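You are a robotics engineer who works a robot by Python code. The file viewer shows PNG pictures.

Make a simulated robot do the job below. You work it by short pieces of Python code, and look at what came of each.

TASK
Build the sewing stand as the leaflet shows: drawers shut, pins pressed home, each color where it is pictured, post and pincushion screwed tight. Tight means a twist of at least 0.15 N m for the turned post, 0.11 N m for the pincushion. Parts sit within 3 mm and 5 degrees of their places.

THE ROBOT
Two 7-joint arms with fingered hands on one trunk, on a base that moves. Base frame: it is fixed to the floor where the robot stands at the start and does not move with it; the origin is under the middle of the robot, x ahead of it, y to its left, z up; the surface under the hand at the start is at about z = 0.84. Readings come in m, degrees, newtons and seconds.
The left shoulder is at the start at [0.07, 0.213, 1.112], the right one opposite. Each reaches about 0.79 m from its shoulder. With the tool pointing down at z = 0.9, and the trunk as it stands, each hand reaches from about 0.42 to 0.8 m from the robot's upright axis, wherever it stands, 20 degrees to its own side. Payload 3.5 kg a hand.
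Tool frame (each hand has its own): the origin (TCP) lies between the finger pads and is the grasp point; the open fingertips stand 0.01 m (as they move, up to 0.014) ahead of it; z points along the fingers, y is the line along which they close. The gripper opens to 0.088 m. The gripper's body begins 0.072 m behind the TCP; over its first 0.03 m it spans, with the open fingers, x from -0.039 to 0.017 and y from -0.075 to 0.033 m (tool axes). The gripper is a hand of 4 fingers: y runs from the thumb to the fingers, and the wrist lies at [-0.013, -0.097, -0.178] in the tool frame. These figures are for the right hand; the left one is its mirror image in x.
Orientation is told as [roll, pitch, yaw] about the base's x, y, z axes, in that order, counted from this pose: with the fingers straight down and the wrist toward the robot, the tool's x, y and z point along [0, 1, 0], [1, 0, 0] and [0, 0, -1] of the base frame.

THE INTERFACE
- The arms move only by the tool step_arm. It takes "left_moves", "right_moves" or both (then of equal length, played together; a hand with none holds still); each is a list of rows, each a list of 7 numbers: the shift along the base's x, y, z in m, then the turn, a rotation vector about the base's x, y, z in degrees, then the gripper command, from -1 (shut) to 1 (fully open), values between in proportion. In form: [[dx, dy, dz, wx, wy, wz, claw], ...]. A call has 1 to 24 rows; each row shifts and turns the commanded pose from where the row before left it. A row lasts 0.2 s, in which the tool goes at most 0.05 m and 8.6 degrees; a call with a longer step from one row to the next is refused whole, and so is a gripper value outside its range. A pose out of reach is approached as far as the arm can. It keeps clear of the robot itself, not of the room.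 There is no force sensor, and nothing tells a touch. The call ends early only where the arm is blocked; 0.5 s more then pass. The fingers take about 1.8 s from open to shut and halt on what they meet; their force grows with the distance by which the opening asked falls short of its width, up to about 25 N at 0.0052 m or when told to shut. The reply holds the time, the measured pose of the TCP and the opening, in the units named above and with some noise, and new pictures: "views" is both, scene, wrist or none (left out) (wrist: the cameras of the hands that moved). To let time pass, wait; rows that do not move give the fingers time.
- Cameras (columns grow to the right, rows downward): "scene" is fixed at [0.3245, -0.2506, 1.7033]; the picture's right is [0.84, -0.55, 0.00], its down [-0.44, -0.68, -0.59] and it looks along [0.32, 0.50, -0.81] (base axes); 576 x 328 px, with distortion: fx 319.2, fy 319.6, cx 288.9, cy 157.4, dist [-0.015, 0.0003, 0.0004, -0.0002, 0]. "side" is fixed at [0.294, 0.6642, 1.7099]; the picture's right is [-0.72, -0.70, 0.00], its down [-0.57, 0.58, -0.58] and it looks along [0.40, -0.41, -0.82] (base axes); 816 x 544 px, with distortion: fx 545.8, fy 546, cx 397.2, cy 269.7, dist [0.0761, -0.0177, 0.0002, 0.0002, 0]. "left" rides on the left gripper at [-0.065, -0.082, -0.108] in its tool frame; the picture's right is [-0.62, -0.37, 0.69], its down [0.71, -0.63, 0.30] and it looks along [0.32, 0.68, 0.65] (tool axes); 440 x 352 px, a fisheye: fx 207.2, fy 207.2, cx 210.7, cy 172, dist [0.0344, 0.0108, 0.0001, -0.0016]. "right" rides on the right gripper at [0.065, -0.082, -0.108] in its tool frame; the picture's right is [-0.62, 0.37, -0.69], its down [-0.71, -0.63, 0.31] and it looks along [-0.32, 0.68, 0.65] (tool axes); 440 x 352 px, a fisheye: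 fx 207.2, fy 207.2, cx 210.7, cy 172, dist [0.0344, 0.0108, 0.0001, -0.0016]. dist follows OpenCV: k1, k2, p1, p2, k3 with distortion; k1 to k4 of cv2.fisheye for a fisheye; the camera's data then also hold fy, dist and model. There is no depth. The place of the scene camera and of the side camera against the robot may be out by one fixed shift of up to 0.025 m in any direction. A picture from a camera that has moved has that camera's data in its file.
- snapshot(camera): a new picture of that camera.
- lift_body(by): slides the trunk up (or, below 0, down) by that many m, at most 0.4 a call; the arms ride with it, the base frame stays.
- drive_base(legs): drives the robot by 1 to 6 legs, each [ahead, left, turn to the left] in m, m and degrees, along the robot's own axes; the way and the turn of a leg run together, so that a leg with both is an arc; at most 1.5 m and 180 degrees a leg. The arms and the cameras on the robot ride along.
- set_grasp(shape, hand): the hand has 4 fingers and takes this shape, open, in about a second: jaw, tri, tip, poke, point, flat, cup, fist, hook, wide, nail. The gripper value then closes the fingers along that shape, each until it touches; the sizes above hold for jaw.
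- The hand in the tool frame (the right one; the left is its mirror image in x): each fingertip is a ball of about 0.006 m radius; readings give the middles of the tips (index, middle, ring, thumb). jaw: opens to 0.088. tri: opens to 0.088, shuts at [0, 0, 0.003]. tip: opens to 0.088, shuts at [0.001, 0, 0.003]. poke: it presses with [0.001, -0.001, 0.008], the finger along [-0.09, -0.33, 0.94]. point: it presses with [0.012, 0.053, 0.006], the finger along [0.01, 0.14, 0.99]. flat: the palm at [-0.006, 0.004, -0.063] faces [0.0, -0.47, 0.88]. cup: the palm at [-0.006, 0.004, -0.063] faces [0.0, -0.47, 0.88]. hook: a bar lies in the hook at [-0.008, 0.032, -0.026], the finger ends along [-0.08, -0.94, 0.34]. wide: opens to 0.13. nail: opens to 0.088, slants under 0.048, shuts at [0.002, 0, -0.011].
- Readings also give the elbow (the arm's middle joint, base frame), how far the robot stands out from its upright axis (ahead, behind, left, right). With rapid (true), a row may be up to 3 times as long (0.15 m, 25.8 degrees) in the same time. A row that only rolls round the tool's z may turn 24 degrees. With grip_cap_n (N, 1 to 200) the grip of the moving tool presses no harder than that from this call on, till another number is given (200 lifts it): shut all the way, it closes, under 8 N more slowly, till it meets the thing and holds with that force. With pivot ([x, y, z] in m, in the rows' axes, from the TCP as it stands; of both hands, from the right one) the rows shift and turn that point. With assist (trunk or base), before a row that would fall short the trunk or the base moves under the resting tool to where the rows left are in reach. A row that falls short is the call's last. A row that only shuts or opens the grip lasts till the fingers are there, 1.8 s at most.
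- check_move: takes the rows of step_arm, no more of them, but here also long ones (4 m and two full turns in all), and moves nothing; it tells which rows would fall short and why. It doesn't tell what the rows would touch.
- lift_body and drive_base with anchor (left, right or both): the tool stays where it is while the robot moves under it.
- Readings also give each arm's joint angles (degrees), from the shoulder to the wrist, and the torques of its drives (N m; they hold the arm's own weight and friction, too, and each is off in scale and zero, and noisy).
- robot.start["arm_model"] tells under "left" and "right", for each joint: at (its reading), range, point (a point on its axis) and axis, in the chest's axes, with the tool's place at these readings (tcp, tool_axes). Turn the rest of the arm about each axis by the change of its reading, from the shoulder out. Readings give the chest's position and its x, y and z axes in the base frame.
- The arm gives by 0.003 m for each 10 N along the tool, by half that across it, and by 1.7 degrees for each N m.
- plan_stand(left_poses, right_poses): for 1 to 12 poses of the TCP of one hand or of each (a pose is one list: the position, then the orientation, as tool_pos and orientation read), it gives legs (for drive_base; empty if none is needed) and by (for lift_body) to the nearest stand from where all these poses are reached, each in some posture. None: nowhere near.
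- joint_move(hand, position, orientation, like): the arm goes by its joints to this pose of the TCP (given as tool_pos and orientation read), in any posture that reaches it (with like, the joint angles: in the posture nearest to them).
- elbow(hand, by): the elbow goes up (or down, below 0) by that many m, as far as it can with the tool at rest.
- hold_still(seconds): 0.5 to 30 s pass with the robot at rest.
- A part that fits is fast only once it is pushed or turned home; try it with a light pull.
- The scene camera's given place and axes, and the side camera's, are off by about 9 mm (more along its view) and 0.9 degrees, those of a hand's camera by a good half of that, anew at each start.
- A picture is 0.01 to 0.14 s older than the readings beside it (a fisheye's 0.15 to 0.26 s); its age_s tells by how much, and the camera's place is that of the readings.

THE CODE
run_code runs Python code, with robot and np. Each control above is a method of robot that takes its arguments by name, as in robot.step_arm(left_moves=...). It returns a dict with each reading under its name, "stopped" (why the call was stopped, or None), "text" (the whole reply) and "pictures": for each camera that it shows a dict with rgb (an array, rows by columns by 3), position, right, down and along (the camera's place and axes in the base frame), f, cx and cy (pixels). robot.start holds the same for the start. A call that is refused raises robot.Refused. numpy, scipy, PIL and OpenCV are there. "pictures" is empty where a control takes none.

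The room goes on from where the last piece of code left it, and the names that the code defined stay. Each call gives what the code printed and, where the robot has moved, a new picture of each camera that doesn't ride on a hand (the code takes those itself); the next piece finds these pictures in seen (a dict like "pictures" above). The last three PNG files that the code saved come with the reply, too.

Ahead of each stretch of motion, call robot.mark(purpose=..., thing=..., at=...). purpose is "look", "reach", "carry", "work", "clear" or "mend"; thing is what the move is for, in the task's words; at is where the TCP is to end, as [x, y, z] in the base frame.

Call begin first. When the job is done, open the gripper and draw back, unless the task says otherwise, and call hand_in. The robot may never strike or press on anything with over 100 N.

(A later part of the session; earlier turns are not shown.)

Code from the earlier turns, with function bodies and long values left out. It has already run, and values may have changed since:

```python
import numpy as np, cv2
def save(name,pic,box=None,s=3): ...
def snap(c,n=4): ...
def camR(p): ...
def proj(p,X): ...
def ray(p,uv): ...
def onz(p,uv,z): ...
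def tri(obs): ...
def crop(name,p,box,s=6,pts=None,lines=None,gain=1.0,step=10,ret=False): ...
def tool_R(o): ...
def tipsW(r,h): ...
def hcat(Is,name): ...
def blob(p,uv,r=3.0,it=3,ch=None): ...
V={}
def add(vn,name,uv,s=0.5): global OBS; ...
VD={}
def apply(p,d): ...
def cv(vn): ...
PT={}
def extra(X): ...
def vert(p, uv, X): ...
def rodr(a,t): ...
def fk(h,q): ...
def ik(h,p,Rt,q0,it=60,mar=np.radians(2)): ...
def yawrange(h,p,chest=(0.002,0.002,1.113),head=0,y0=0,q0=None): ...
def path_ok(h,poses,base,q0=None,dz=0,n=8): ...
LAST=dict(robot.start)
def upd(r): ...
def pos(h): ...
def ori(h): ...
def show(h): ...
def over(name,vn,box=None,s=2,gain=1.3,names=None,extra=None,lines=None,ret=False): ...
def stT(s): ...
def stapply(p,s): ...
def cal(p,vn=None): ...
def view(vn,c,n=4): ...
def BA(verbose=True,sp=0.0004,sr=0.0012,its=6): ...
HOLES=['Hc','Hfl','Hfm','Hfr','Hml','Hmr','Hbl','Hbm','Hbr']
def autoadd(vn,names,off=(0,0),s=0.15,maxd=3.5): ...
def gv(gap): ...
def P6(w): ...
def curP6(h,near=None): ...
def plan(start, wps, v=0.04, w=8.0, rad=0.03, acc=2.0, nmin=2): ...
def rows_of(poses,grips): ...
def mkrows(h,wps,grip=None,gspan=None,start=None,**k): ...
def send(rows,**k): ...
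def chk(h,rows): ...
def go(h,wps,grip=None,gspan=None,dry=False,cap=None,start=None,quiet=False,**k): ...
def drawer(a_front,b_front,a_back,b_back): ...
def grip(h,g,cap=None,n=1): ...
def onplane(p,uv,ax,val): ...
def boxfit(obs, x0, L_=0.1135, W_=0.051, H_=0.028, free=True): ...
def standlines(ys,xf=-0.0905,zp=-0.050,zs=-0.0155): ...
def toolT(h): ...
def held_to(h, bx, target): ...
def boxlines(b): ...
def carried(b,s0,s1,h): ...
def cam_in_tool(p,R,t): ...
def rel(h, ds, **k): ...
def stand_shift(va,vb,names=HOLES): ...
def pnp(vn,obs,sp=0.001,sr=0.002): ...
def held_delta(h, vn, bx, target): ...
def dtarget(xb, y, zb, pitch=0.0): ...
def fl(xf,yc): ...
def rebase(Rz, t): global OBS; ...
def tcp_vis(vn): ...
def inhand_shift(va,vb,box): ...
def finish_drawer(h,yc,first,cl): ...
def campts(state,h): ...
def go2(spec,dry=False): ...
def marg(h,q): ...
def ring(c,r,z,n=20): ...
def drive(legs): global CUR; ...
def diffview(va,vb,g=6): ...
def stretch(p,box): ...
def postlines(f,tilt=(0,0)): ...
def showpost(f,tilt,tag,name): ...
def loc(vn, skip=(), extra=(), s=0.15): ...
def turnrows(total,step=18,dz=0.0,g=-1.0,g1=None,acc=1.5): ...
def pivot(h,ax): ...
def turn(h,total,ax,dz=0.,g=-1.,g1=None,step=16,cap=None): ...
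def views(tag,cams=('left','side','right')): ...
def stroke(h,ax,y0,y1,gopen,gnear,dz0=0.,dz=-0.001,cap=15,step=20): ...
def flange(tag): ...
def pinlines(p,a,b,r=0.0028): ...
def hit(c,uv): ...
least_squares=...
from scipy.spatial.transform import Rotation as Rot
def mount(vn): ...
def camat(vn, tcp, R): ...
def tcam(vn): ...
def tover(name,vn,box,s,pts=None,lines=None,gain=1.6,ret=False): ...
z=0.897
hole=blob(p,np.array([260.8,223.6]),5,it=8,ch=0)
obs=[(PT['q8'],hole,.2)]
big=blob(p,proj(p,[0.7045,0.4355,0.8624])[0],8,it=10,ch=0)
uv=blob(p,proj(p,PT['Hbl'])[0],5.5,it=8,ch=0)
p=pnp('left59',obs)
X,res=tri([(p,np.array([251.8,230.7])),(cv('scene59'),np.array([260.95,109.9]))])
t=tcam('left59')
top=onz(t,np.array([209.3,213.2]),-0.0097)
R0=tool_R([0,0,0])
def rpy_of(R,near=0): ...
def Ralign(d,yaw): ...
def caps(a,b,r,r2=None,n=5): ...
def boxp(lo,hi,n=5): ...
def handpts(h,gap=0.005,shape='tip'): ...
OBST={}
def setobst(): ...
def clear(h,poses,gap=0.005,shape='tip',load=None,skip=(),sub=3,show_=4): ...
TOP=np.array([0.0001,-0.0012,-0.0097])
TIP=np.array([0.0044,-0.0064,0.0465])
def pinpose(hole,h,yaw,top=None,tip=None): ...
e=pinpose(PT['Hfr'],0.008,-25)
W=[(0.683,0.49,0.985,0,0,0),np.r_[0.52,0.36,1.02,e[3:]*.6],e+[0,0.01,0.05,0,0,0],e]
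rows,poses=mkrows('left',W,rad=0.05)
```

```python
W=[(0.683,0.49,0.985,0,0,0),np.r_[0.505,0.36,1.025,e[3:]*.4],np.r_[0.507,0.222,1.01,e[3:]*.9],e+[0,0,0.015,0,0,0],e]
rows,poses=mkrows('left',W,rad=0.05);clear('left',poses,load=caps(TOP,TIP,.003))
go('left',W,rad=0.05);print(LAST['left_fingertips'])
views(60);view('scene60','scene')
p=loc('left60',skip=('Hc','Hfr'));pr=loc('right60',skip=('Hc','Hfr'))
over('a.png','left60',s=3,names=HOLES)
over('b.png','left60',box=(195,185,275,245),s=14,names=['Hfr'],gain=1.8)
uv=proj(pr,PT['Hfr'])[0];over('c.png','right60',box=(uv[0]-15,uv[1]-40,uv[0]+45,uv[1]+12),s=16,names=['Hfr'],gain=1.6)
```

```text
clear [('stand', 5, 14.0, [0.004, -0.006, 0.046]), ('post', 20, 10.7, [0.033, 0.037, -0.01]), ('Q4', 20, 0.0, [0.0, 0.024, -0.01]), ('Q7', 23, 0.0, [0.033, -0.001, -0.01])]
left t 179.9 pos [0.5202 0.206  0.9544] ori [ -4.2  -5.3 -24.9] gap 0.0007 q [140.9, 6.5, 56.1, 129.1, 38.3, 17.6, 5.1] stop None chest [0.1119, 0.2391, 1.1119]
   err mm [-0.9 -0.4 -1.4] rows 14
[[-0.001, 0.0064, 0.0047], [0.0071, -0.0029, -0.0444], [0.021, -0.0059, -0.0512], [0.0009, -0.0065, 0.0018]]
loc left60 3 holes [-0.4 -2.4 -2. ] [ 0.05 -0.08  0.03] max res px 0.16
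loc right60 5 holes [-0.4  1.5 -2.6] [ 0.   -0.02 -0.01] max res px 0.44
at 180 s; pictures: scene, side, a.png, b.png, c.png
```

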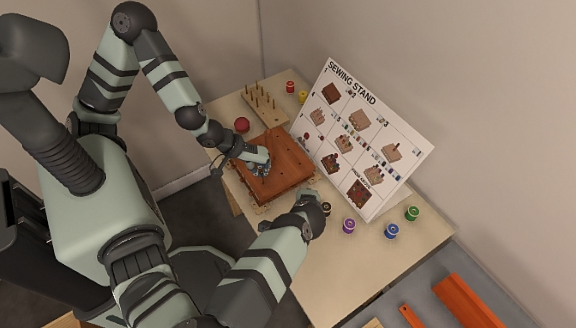

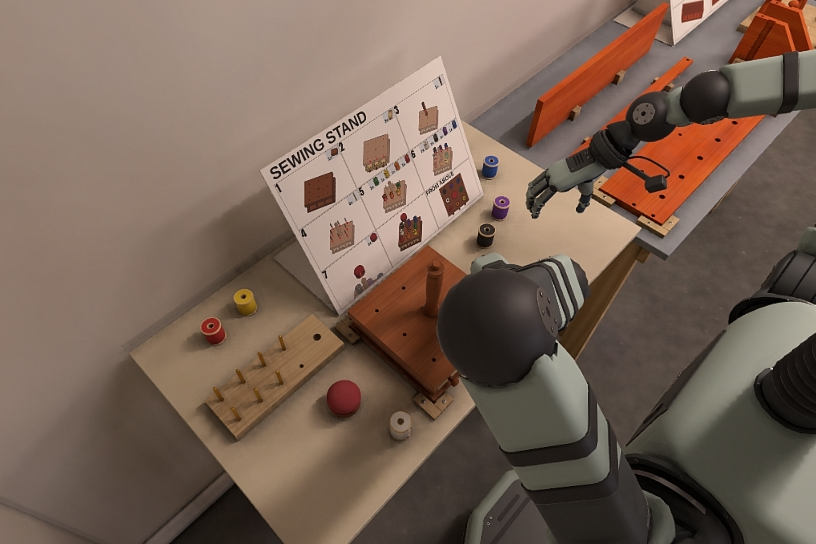

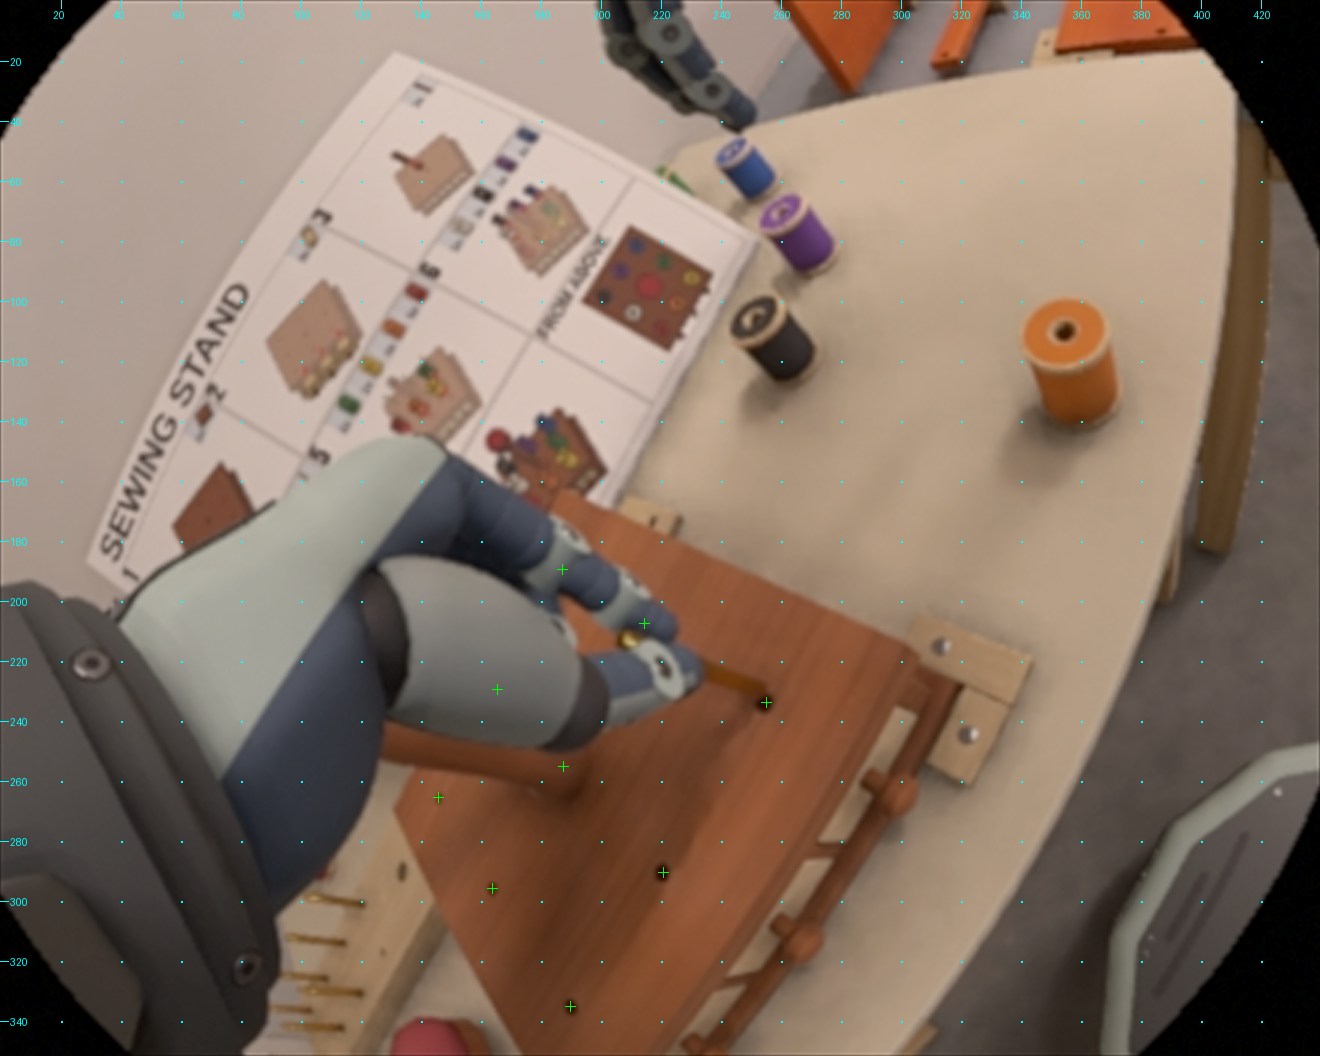

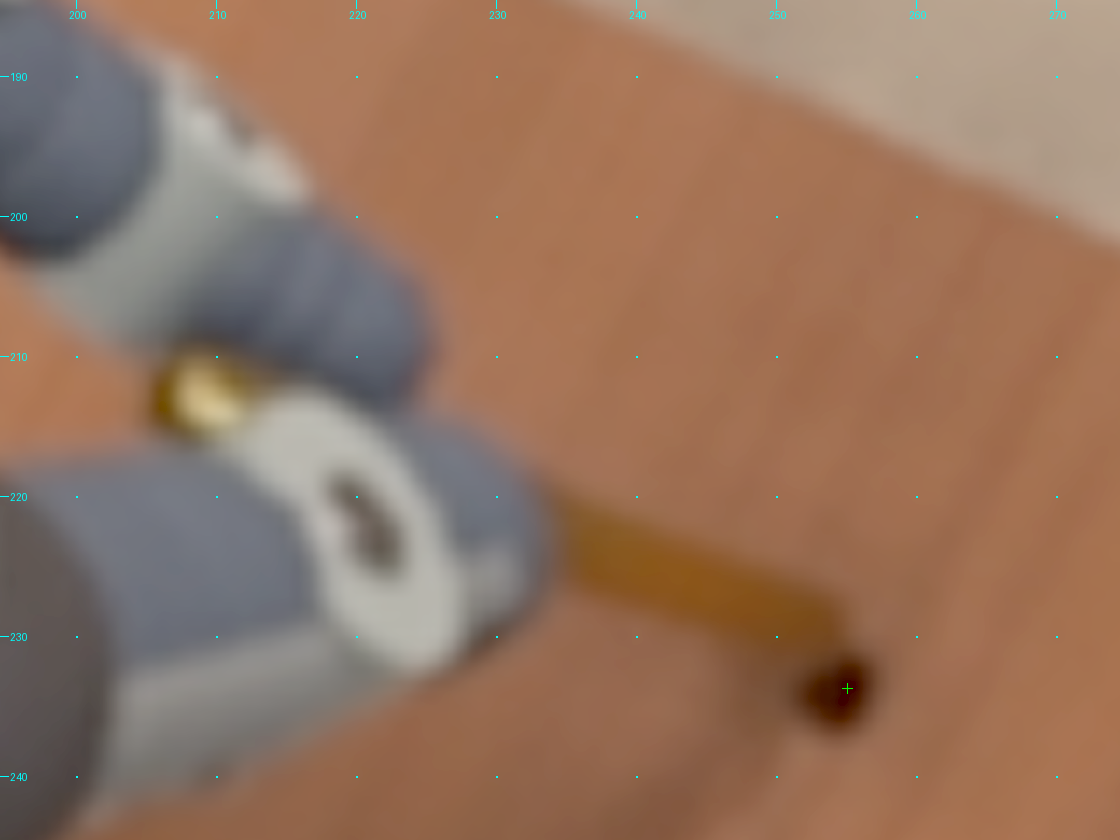

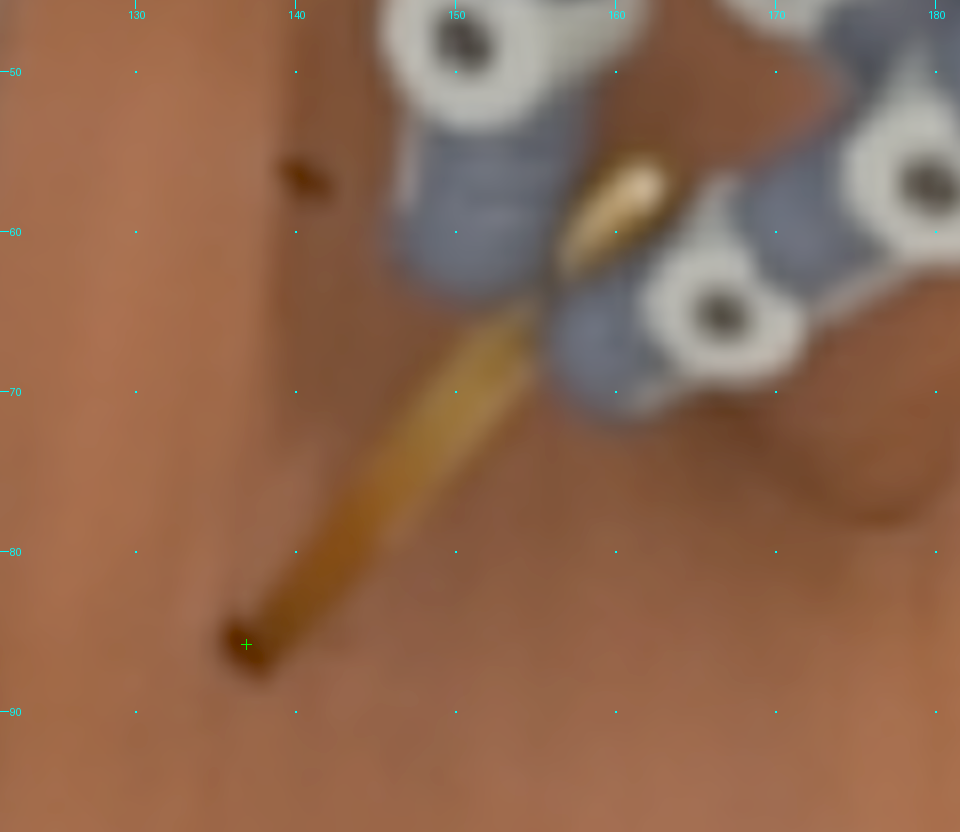

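```python
from scipy.ndimage import map_coordinates as mapc
def pinness(p,uv):
    im=p['rgb'].astype(float);x,y=[int(round(v)) for v in uv];w=im[max(0,y-9):y+10,max(0,x-9):x+10].reshape(-1,3)
    k=np.median(w[:,1]/np.maximum(w[:,2],1));return im[:,:,1]-k*im[:,:,2]
def pinline(p,a,b,n=9,half=6.0,it=3,verbose=False):
    # a,b: pixel ends of the clearly visible stretch; returns centre picks
    a=np.array(a,float);b=np.array(b,float);S=pinness(p,(a+b)/2)
    for i in range(it):
        d=(b-a)/np.linalg.norm(b-a);nr=np.array([-d[1],d[0]]);ts=np.linspace(0,1,n);off=[];wd=[]
        s=np.arange(-half,half+.01,.1)
        for t in ts:
            c=a+(b-a)*t;pr=np.mean([mapc(S,[c[1]+s*nr[1]+e*d[1],c[0]+s*nr[0]+e*d[0]],order=3,mode='nearest') for e in(-.7,0,.7)],0)
            l,r=pr[:10].mean(),pr[-10:].mean();pr=pr-(l+(r-l)*(s+half)/(2*half));m=pr[abs(s)<half-2].max()
            w=np.clip((pr/m-0.3)/0.4,0,1);off.append((w*s).sum()/w.sum());wd.append(w.sum()*.1)
        off=np.array(off);k=np.polyfit(ts,off,1);res=off-np.polyval(k,ts)
        pk=np.array([a+(b-a)*t+nr*o for t,o in zip(ts,off)])
        a,b=a+nr*k[1],b+nr*(k[0]+k[1])
    if verbose: print('line',a.round(2),b.round(2),'res',res.round(2),'width',np.round(wd,1))
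    return pk
def fitaxis(obs,x0,z0,z1,prior=None):
    # obs: (camera, picks, sigma px); unknown: xy of the axis at the heights z0 and z1
    def f(x):
        A=np.r_[x[:2],z0];B=np.r_[x[2:],z1];r=[]
        for p,pk,s in obs:
            n=np.cross(A-p['position'],B-p['position']);n/=np.linalg.norm(n)
            r+=[(ray(p,uv)@n)*p['f']/s for uv in pk]
        if prior is not None: r+=list(prior(A,B))
        return np.array(r)
    s=least_squares(f,x0,x_scale=.001);C=np.linalg.inv(s.jac.T@s.jac)
    return np.r_[s.x[:2],z0],np.r_[s.x[2:],z1],np.sqrt(np.diag(C))*1000,s.fun
pl=cv('left60');pr=cv('right60')
hl=blob(pl,np.array([254.4,234.]),3.5,it=8,ch=0);hr=blob(pr,np.array([136.9,86.1]),2.6,it=8,ch=0);print(hl,hr,proj(pl,PT['Hfr']),proj(pr,PT['Hfr']))
pl=loc('left60',skip=('Hc','Hfr'),extra=[(PT['Hfr'],hl,.1)]);pr=loc('right60',skip=('Hc','Hfr'),extra=[(PT['Hfr'],hr,.15)])
print(proj(pl,PT['Hfr']),proj(pr,PT['Hfr']),tcp_vis('left60'),pos('left'))
kl=pinline(pl,(237.5,224.2),(250.5,228.8),verbose=True);kr=pinline(pr,(152,68.5),(140.5,82.7),half=5,verbose=True)
tl=np.array([209.1,212.7]);tr=np.array([161.7,57.5])
print(tri([(pl,tl),(pr,tr)]))
hole=PT['Hfr']
A,B,sd,res=fitaxis([(pl,kl,.25),(pl,[tl],.3),(pr,kr,.25),(pr,[tr],.3)],np.r_[hole[:2],hole[:2]],hole[2],hole[2]+.06)
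print('axis at surface',((A-hole)*1000).round(2),'at +60',((B-hole)*1000).round(2),sd.round(2),res.round(1))
zs=np.arange(0,0.012,0.002);Xs=[A+(B-A)*z/.06 for z in zs]
a=crop('a.png',stretch(pl,(238,218,266,242)),(238,218,266,242),24,pts=list(kl)+list(proj(pl,Xs))+[hl],ret=True)
b=crop('a.png',stretch(pr,(128,70,152,94)),(128,70,152,94),24,pts=list(kr)+list(proj(pr,Xs))+[hr],ret=True)
hcat([a,b],'a.png')
```

```text
[254.0564 233.749 ] [137.5226  85.6816] [[255.0492 233.6914]] [[136.9648  85.8428]]
loc left60 4 holes [ 0.4 -2.9 -2.9] [ 0.04 -0.07  0.21] max res px 0.2
loc right60 6 holes [-0.7  2.  -3.6] [-0.    0.02 -0.03] max res px 0.43
[[254.1715 233.774 ]] [[137.2593  85.7814]] [0.5181 0.2037 0.9582] [0.5202 0.206  0.9544]
line [237.56 224.03] [250.58 228.57] res [-0.05  0.01  0.02  0.03  0.01 -0.02  0.04 -0.   -0.04] width [6.  6.  5.7 5.8 5.7 5.6 5.7 5.5 5.1]
line [151.88  68.41] [140.54  82.73] res [-0.   -0.07 -0.02 -0.02 -0.03  0.27  0.04 -0.08 -0.09] width [3.9 3.8 4.1 4.3 4.  3.8 4.2 4.  3.9]
(array([0.5197, 0.2057, 0.965 ]), [array([0., 0.]), array([ 0., -0.])])
axis at surface [-0.47 -3.46  0.  ] at +60 [-0.18 -2.39 60.  ] [0.33 0.16 0.32 0.2 ] [-0.4 -0.5 -0.4 -0.3 -0.1  0.2  0.1  0.4  0.7  0.5 -0.6 -0.1 -0.2 -0.   0.1 -0.9  0.   0.5  0.6  0.8]
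at 180 s; pictures: a.png
```

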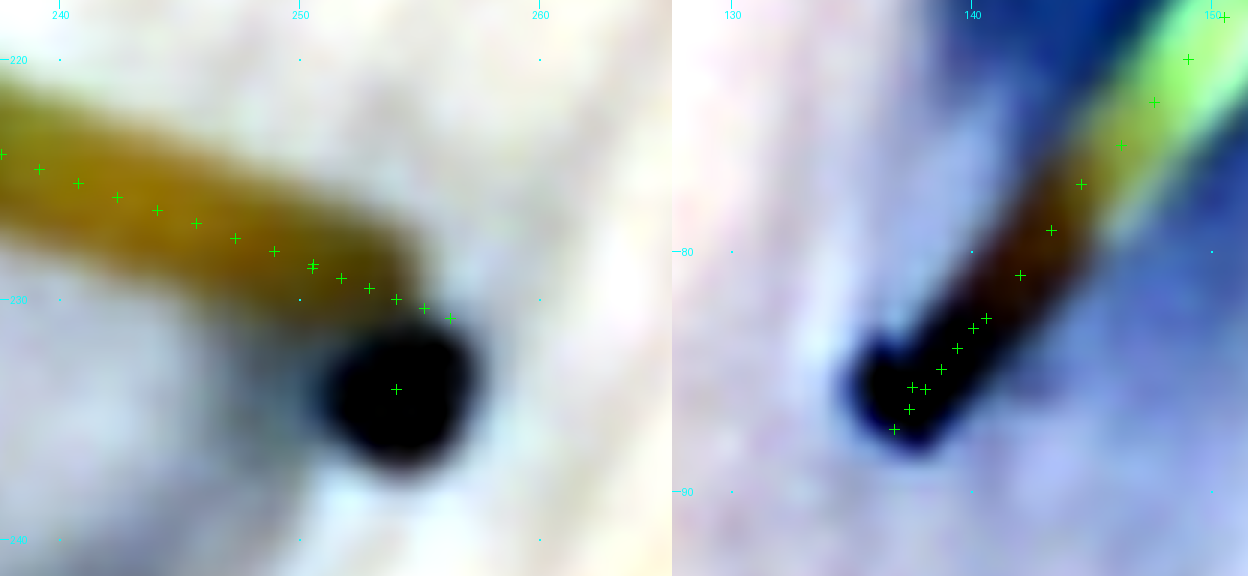

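```python
RH={}
pr0=loc('right59' if 'right59' in V else 'right54',skip=('Hc',));rv='right59' if 'right59' in V else 'right54'
for n in HOLES:
    if n=='Hc': continue
    uv=proj(pr0,PT[n])[0];d=np.linalg.norm(PT[n]-pr0['position']);rad=0.003*pr0['f']/d+1.2
    bs=[blob(V[v],uv,rad,it=8,ch=0) for v in ['right50','right53','right54']]
    RH[n]=np.mean(bs,0);print(n,RH[n].round(2),(RH[n]-uv).round(2),np.std(bs,0).round(2))
print(inhand_shift('right54','right60',(80,95,130,135)),inhand_shift('right54','right60',(70,180,120,225)))
def axis_off(vl,vr,n,hl,kl,kr,tl,tr):
    pl=cv(vl);pr=cv(vr);hole=PT[n]
    dl=proj(pl,hole)[0]-hl;dr=proj(pr,hole)[0]-RH[n]
    ob=[(pl,kl+dl,.25),(pr,kr+dr,.25)]
    if tl is not None: ob.append((pl,[tl+dl],.3))
    if tr is not None: ob.append((pr,[tr+dr],.3))
    A,B,sd,res=fitaxis(ob,np.r_[hole[:2],hole[:2]],hole[2],hole[2]+.06)
    print('axis at surface',((A-hole)*1000).round(2),'at +60',((B-hole)*1000).round(2),'sd',sd.round(2),'res',np.abs(res).max().round(1))
    return A,B
VD['right60']=VD[rv].copy()
A,B=axis_off('left60','right60','Hfr',np.array([254.3,234.2]),kl,kr,tl,tr)
crop('a.png',V['right54'],(128,74,148,94),30,pts=[RH['Hfr']],gain=1.5)
```

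```text
loc right54 6 holes [-1.1  0.7 -1.9] [-0.03 -0.02  0.04] max res px 0.21
Hfl [143.59  34.55] [-0.25 -0.04] [0.02 0.02]
Hfm [140.5   57.04] [0.13 0.1 ] [0.01 0.02]
Hfr [136.92  86.23] [ 0.1  -0.01] [0.08 0.  ]
Hml [173.17  50.01] [-0.01  0.06] [0.05 0.07]
Hmr [174.11 101.13] [-0.02  0.06] [0.05 0.02]
Hbl [198.68  65.2 ] [0.07 0.84] [0.5  0.03]
Hbm [201.37  86.77] [-0.07  0.01] [0.06 0.07]
Hbr [204.66 114.  ] [-0.1  -0.12] [0.07 0.03]
(array([ 0.03, -0.35]), 0.995) (array([-0.09, -0.37]), 0.985)
axis at surface [-0.65 -3.83  0.  ] at +60 [-0.27 -2.66 60.  ] sd [0.34 0.16 0.31 0.2 ] res 0.9
at 180 s; pictures: a.png
```

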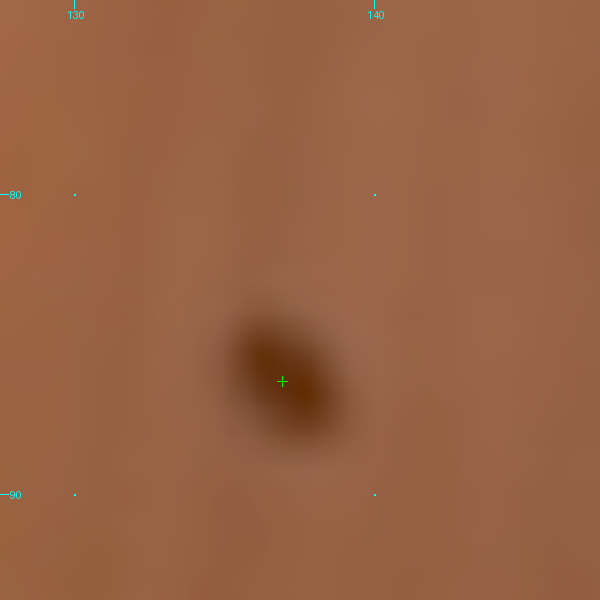

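```python
def rshift(vr):
    a=[inhand_shift('right54',vr,b) for b in [(80,95,130,135),(70,180,120,225),(180,130,225,160)]]
    return np.median([x[0] for x in a if x is not None and x[1]>0.9],0)
def axis_off(vl,vr,n,hl,kl,kr,tl,tr):
    VD[vr]=VD['right54'].copy();V[vr].update({k:V['right54'][k] for k in('position','right','down','along')})
    pl=cv(vl);pr=cv(vr);hole=PT[n]
    dl=proj(pl,hole)[0]-hl;dr=proj(pr,hole)[0]-RH[n]-rshift(vr)
    ob=[(pl,kl+dl,.25),(pr,kr+dr,.25)]
    if tl is not None: ob.append((pl,[tl+dl],.3))
    if tr is not None: ob.append((pr,[tr+dr],.3))
    A,B,sd,res=fitaxis(ob,np.r_[hole[:2],hole[:2]],hole[2],hole[2]+.06)
    print('axis at surface',((A-hole)*1000).round(2),'at +60',((B-hole)*1000).round(2),'sd',sd.round(2),'res',np.abs(res).max().round(1))
    if tl is not None and tr is not None: print('top ball',((tri([(pl,tl+dl),(pr,tr+dr)])[0]-hole)*1000).round(1))
    return A,B
RH['Hbl']=proj(cv('right54'),PT['Hbl'])[0]
A,B=axis_off('left60','right60','Hfr',np.array([254.3,234.2]),kl,kr,tl,tr)
def align_rows(A,B,hole,dz,tipz,n=2,g=-1,tilt=True):
    # rows that put the axis A-B upright over the hole and lower it by dz
    d=(B-A)/np.linalg.norm(B-A);ax=np.cross(d,[0,0,1.]) if tilt else np.zeros(3);Rr=Rot.from_rotvec(ax)
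    t=pos('left');A2=t+Rr.apply(A-t);sh=np.r_[hole[:2]-A2[:2],dz]
    fr=[0.8,0.2] if n==2 else [1.];fz=[0.5,0.5] if n==2 else [1.]
    return [[float(v) for v in [sh[0]*f,sh[1]*f,sh[2]*z,*(np.degrees(ax)*f),g]] for f,z in zip(fr,fz)]
rows=align_rows(A,B,PT['Hfr'],-0.0055,0);print(np.round(rows,4))
send({'left':rows});show('left')
views(61,('left','right'))
pl=loc('left61',skip=('Hc','Hfr'));pr=V['right61']
a=crop('a.png',stretch(pl,(238,218,266,242)),(238,218,266,242),24,pts=proj(pl,PT['Hfr']),ret=True)
b=crop('a.png',stretch(pr,(128,70,152,94)),(128,70,152,94),24,pts=[RH['Hfr']+rshift('right61')],ret=True)
hcat([a,b],'a.png')
```

```text
axis at surface [-0.25 -3.76  0.  ] at +60 [ 0.17 -2.59 60.  ] sd [0.33 0.16 0.32 0.2 ] res 0.9
top ball [ 0.5 -2.6 64.4]
[[-0.0001  0.0022 -0.0028  0.8937 -0.3213  0.     -1.    ]
 [-0.      0.0005 -0.0028  0.2234 -0.0803  0.     -1.    ]]
left t 180.6 pos [0.5201 0.2077 0.9494] ori [ -3.2  -5.3 -24.9] gap 0.0007 q [140.6, 5.8, 55.6, 129.3, 38.7, 18.4, 5.1] stop None chest [0.1121, 0.2388, 1.1119]
loc left61 3 holes [ 1.2 -0.6 -2.5] [0.02 0.01 0.  ] max res px 0.26
at 181 s; pictures: scene, side, a.png
```

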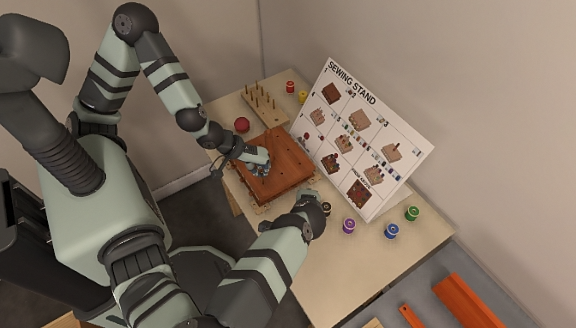

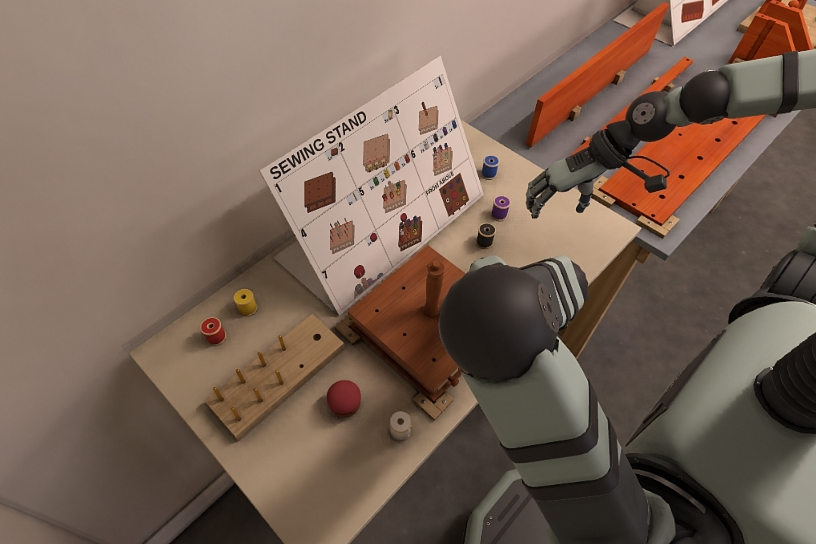

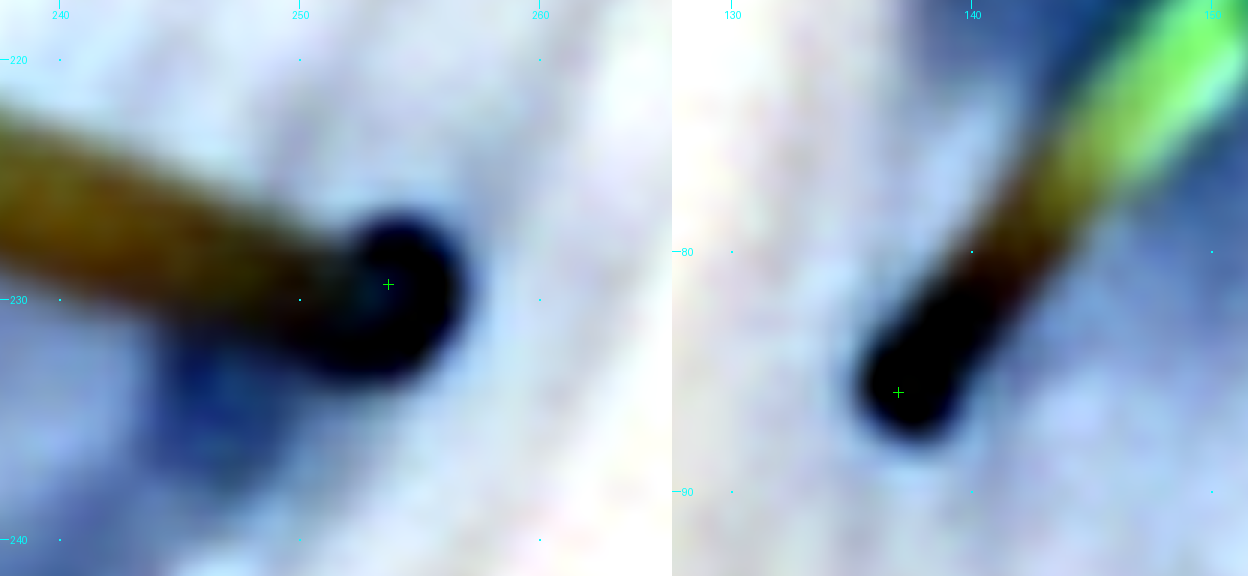

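```python
kl=pinline(pl,(237.5,224.2),(249,228.6),verbose=True);kr=pinline(pr,(151,68.5),(141,81),half=5,verbose=True)
A,B=axis_off('left61','right61','Hfr',np.array([253.7,229.8]),kl,kr,np.array([209.1,212.7]),None)
a=crop('a.png',pl,(238,218,266,242),24,pts=list(kl)+[(253.7,229.8)],gain=1.8,ret=True)
b=crop('a.png',pr,(128,50,172,94),14,pts=list(kr),gain=1.6,ret=True)
hcat([a,b],'a.png')
```

```text
line [237.06 225.36] [248.7  229.38] res [-0.   -0.   -0.02  0.05 -0.01 -0.05  0.04 -0.   -0.  ] width [6.1 6.1 6.2 6.2 5.9 5.9 5.8 5.5 5.4]
line [151.11  68.59] [140.86  80.89] res [ 0.07 -0.21  0.13 -0.02  0.03  0.    0.07 -0.04 -0.04] width [4.5 4.  3.7 3.8 4.2 4.1 4.  4.  3.8]
axis at surface [0.66 1.79 0.  ] at +60 [ 0.85  0.61 60.  ] sd [0.41 0.14 0.57 0.24] res 1.5
at 181 s; pictures: a.png
```

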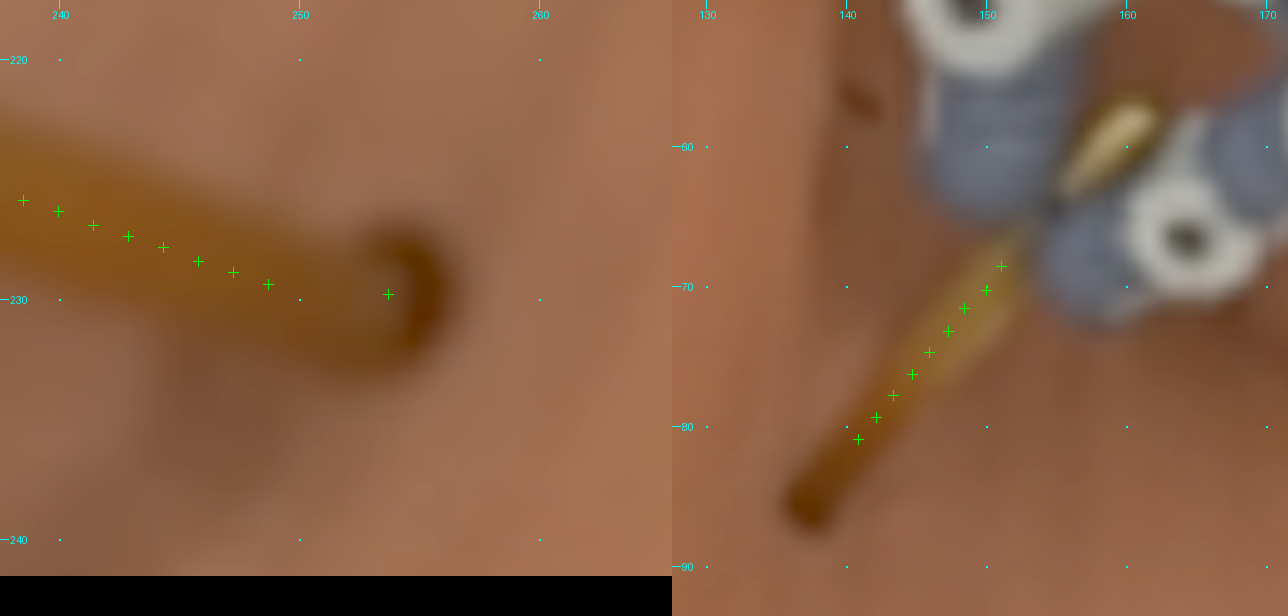

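```python
print(LAST['left_fingertips'])
for nm,b in [('top',(204,207,214,217)),('thumb',(212,212,232,234)),('index',(205,192,226,210)),('pin',(236,217,248,233)),('palm',(20,195,120,280))]:
    print(nm,inhand_shift('left59','left60',b),inhand_shift('left60','left61',b))
hcat([crop('a.png',V[v],(200,195,262,240),10,gain=1.6,ret=True) for v in('left60','left61')],'a.png')
```

```text
[[-0.001, 0.0064, 0.0047], [0.0071, -0.0029, -0.0444], [0.021, -0.0059, -0.0512], [0.0009, -0.0065, 0.0018]]
top (array([-1.18, -1.09]), 0.835) (array([-1.52,  0.2 ]), 0.88)
thumb (array([ 0.34, -0.36]), 0.9) (array([-1.17,  1.21]), 0.989)
index (array([-1.94, -0.32]), 0.796) (array([-0.03,  0.16]), 0.997)
pin (array([-3.37, -2.25]), 0.93) (array([-2.02,  0.95]), 0.977)
palm (array([-0.5 ,  0.52]), 0.989) (array([-0.03,  0.01]), 1.0)
at 181 s; pictures: a.png
```

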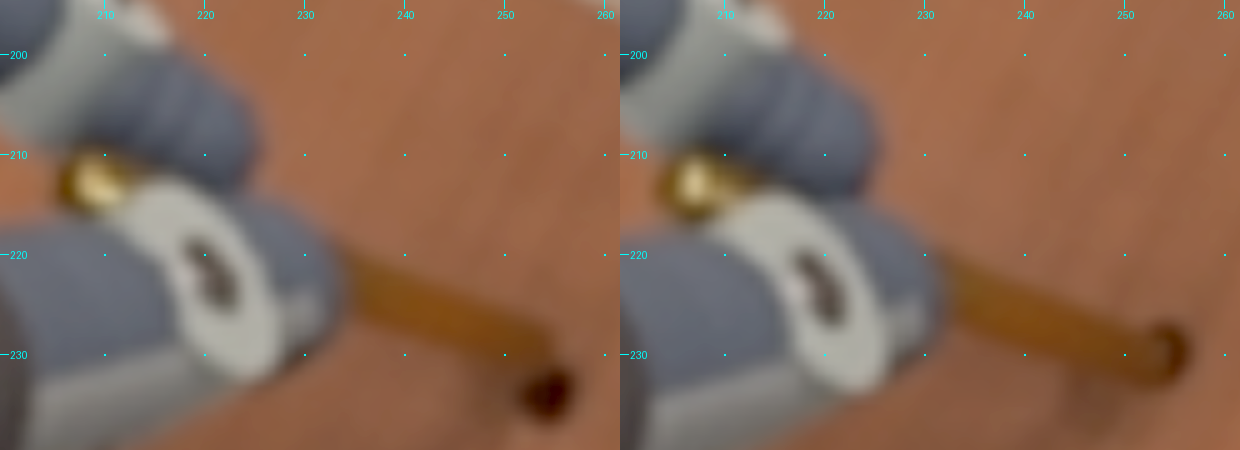

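```python
print(inhand_shift('right60','right61',(156,53,167,63)),'index',inhand_shift('right60','right61',(156,58,175,74)),'thumb',inhand_shift('right60','right61',(144,40,160,66)),'knuckle',inhand_shift('right60','right61',(172,46,190,64)))
A,B=axis_off('left61','right61','Hfr',np.array([253.7,229.8]),kl,kr,np.array([207.4,212.8]),np.array([160.2,58.6]))
print(tcp_vis('left60'),tcp_vis('left61'))
hcat([crop('a.png',V[v],(130,45,180,92),13,gain=1.6,ret=True) for v in('right60','right61')],'a.png')
hcat([crop('a.png',V[v],(242,221,262,241),32,gain=2.2,ret=True) for v in('left60','left61')],'b.png')
```

```text
(array([-1.48,  1.12]), 0.951) index (array([-2.16,  1.4 ]), 0.963) thumb (array([-1.59,  1.41]), 0.983) knuckle (array([-2.66,  1.65]), 0.985)
axis at surface [0.43 1.59 0.  ] at +60 [ 1.32  1.17 60.  ] sd [0.33 0.14 0.38 0.23] res 1.1
top ball [ 1.4  1.  59.3]
[0.5181 0.2037 0.9582] [0.5189 0.2071 0.9518]
at 181 s; pictures: a.png, b.png
```

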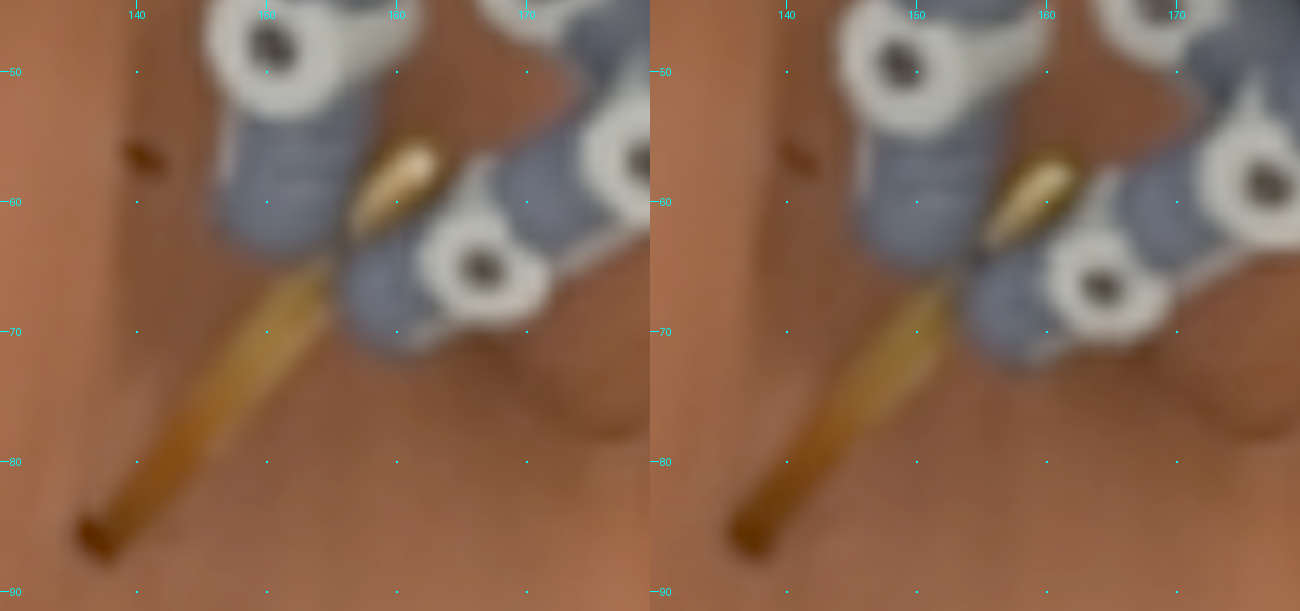

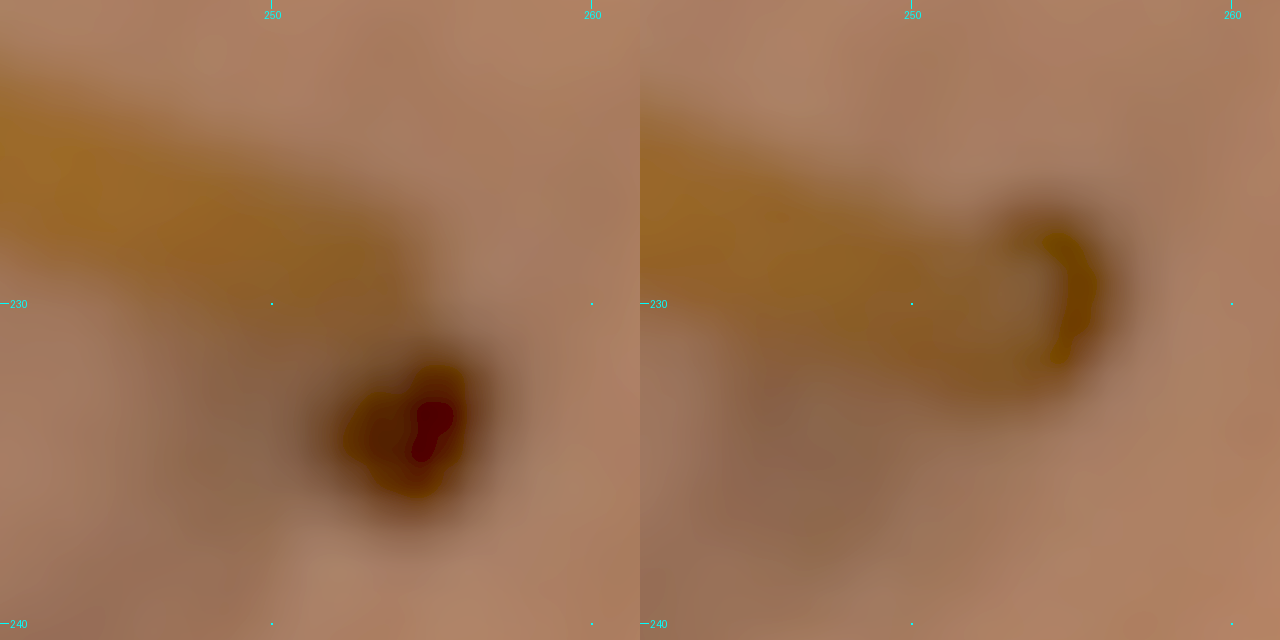

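```python
robot.mark(purpose='work',thing='pin',at=[0.52,0.207,0.935])
send({'left':[[-0.0005,-0.0014,-0.0008,0,0,0,-1],[0,0,-0.002,0,0,0,-1],[0,0,-0.002,0,0,0,-1],[0,0,-0.002,0,0,0,-1]]});show('left');print(LAST['left_fingertips'])
views(62,('left','right'))
hcat([crop('a.png',V[v],(200,195,262,240),10,gain=1.8,ret=True) for v in('left61','left62')],'a.png')
hcat([crop('a.png',V[v],(130,45,180,92),13,gain=1.6,ret=True) for v in('right61','right62')],'b.png')
```

```text
left t 181.8 pos [0.5208 0.208  0.9441] ori [ -3.2  -5.2 -24.9] gap 0.0 q [139.6, 5.0, 55.1, 129.2, 38.5, 19.7, 5.3] stop None chest [0.1121, 0.2389, 1.1119]
[[-0.0025, 0.0028, 0.0028], [0.0077, -0.0024, -0.047], [0.0211, -0.0038, -0.0542], [0.0001, -0.005, 0.0022]]
at 182 s; pictures: scene, side, a.png, b.png
```

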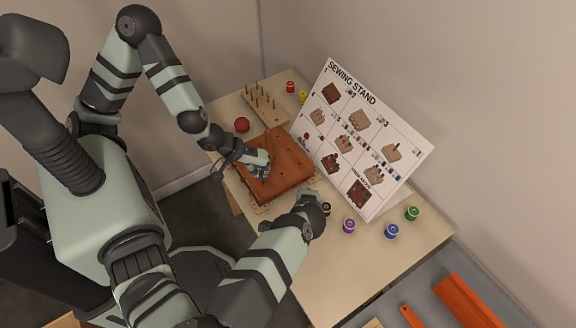

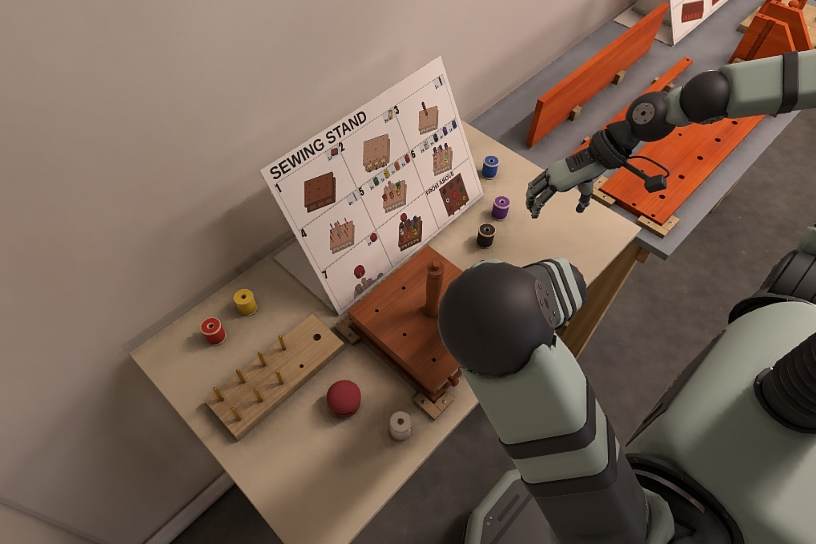

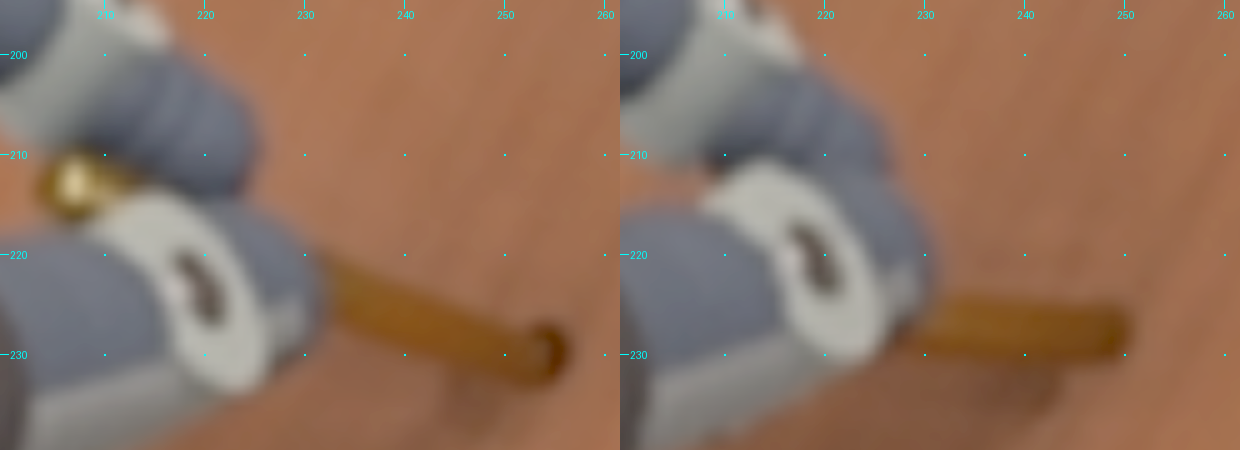

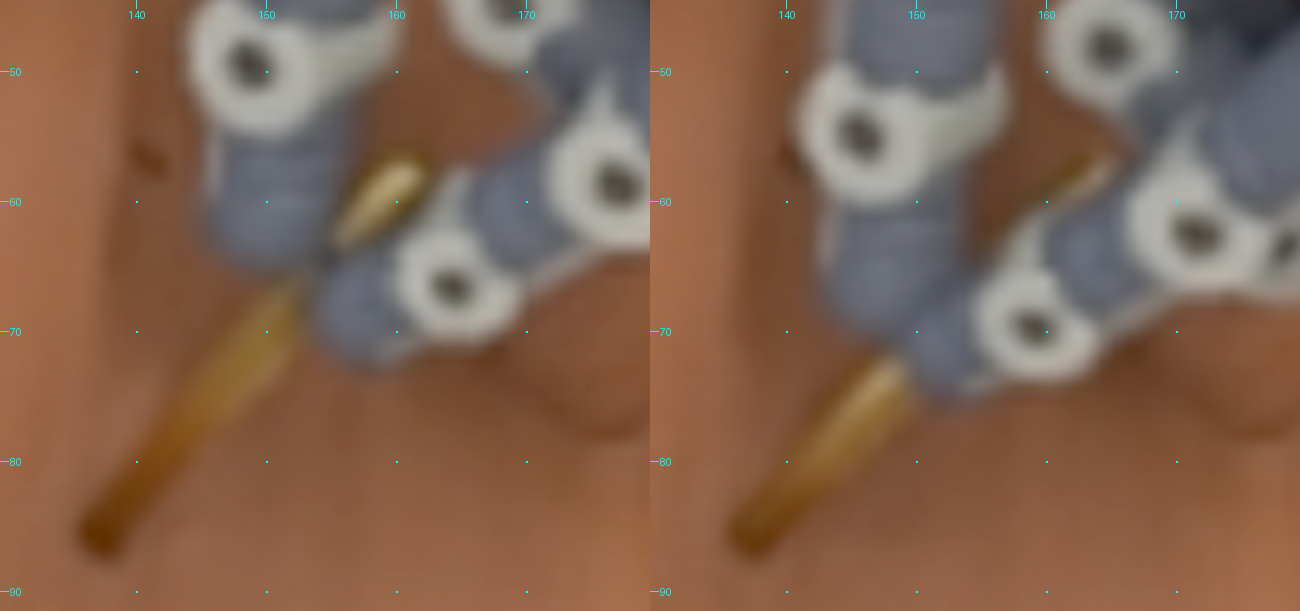

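```python
view('scene62','scene')
pl=loc('left62',skip=('Hc','Hfr'));pr=V['right62']
kl=pinline(pl,(233,227),(246,227.8),verbose=True);kr=pinline(pr,(146.5,75),(140,82.5),half=5,verbose=True)
hl=proj(pl,PT['Hfr'])[0];print(hl)
A,B=axis_off('left62','right62','Hfr',hl,kl,kr,None,np.array([163.6,57.4]))
pr=cv('right62');dr=proj(pr,PT['Hfr'])[0]-RH['Hfr']-rshift('right62')
d=(B-A)/np.linalg.norm(B-A)
for s in [0.05,0.055,0.06]: X=A+d*s;print(s,proj(pr,X)-dr,proj(pl,X),(tool_R(ori('left')).T@(X-pos('left'))).round(4))
print('axis in tool at 45mm',(tool_R(ori('left')).T@(A+d*.041-pos('left'))).round(4),np.degrees(np.arccos(d[2])))
crop('a.png',V['right62'],(130,35,190,92),18,gain=1.6)
crop('b.png',V['left62'],(170,185,265,245),12,gain=1.8,pts=[hl]+list(proj(pl,[A+d*s for s in(.02,.03,.04,.05,.057)])))
over('c.png','scene62',box=(240,150,285,195),s=20,names=['Hfr'],gain=1.5)
```

```text
loc left62 4 holes [ 2.4 -1.9 -1.2] [-0.01 -0.1  -0.03] max res px 0.38
line [232.99 227.13] [245.99 227.93] res [ 0.06 -0.1   0.05 -0.01  0.02 -0.01 -0.08  0.03  0.04] width [6.4 6.5 6.4 6.2 6.4 6.1 5.8 5.9 6.2]
line [146.73  75.2 ] [140.26  82.72] res [-0.04  0.04  0.05 -0.07  0.05  0.03 -0.07 -0.05  0.06] width [3.7 3.9 4.5 5.  5.  4.8 4.6 4.3 4.2]
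[248.3528 227.5128]
axis at surface [1.06 1.   0.  ] at +60 [11.28 17.22 60.  ] sd [0.3  0.25 0.86 1.24] res 0.4
0.05 [[160.5957  60.417 ]] [[196.6374 224.2472]] [ 0.0157  0.0017 -0.005 ]
0.055 [[163.1024  57.809 ]] [[190.727  223.6874]] [ 0.0169  0.0023 -0.0098]
0.06 [[165.6475  55.1885]] [[184.6586 223.0857]] [ 0.0182  0.0029 -0.0146]
axis in tool at 45mm [0.0135 0.0006 0.0037] 17.71960969088413
at 182 s; pictures: a.png, b.png, c.png
```

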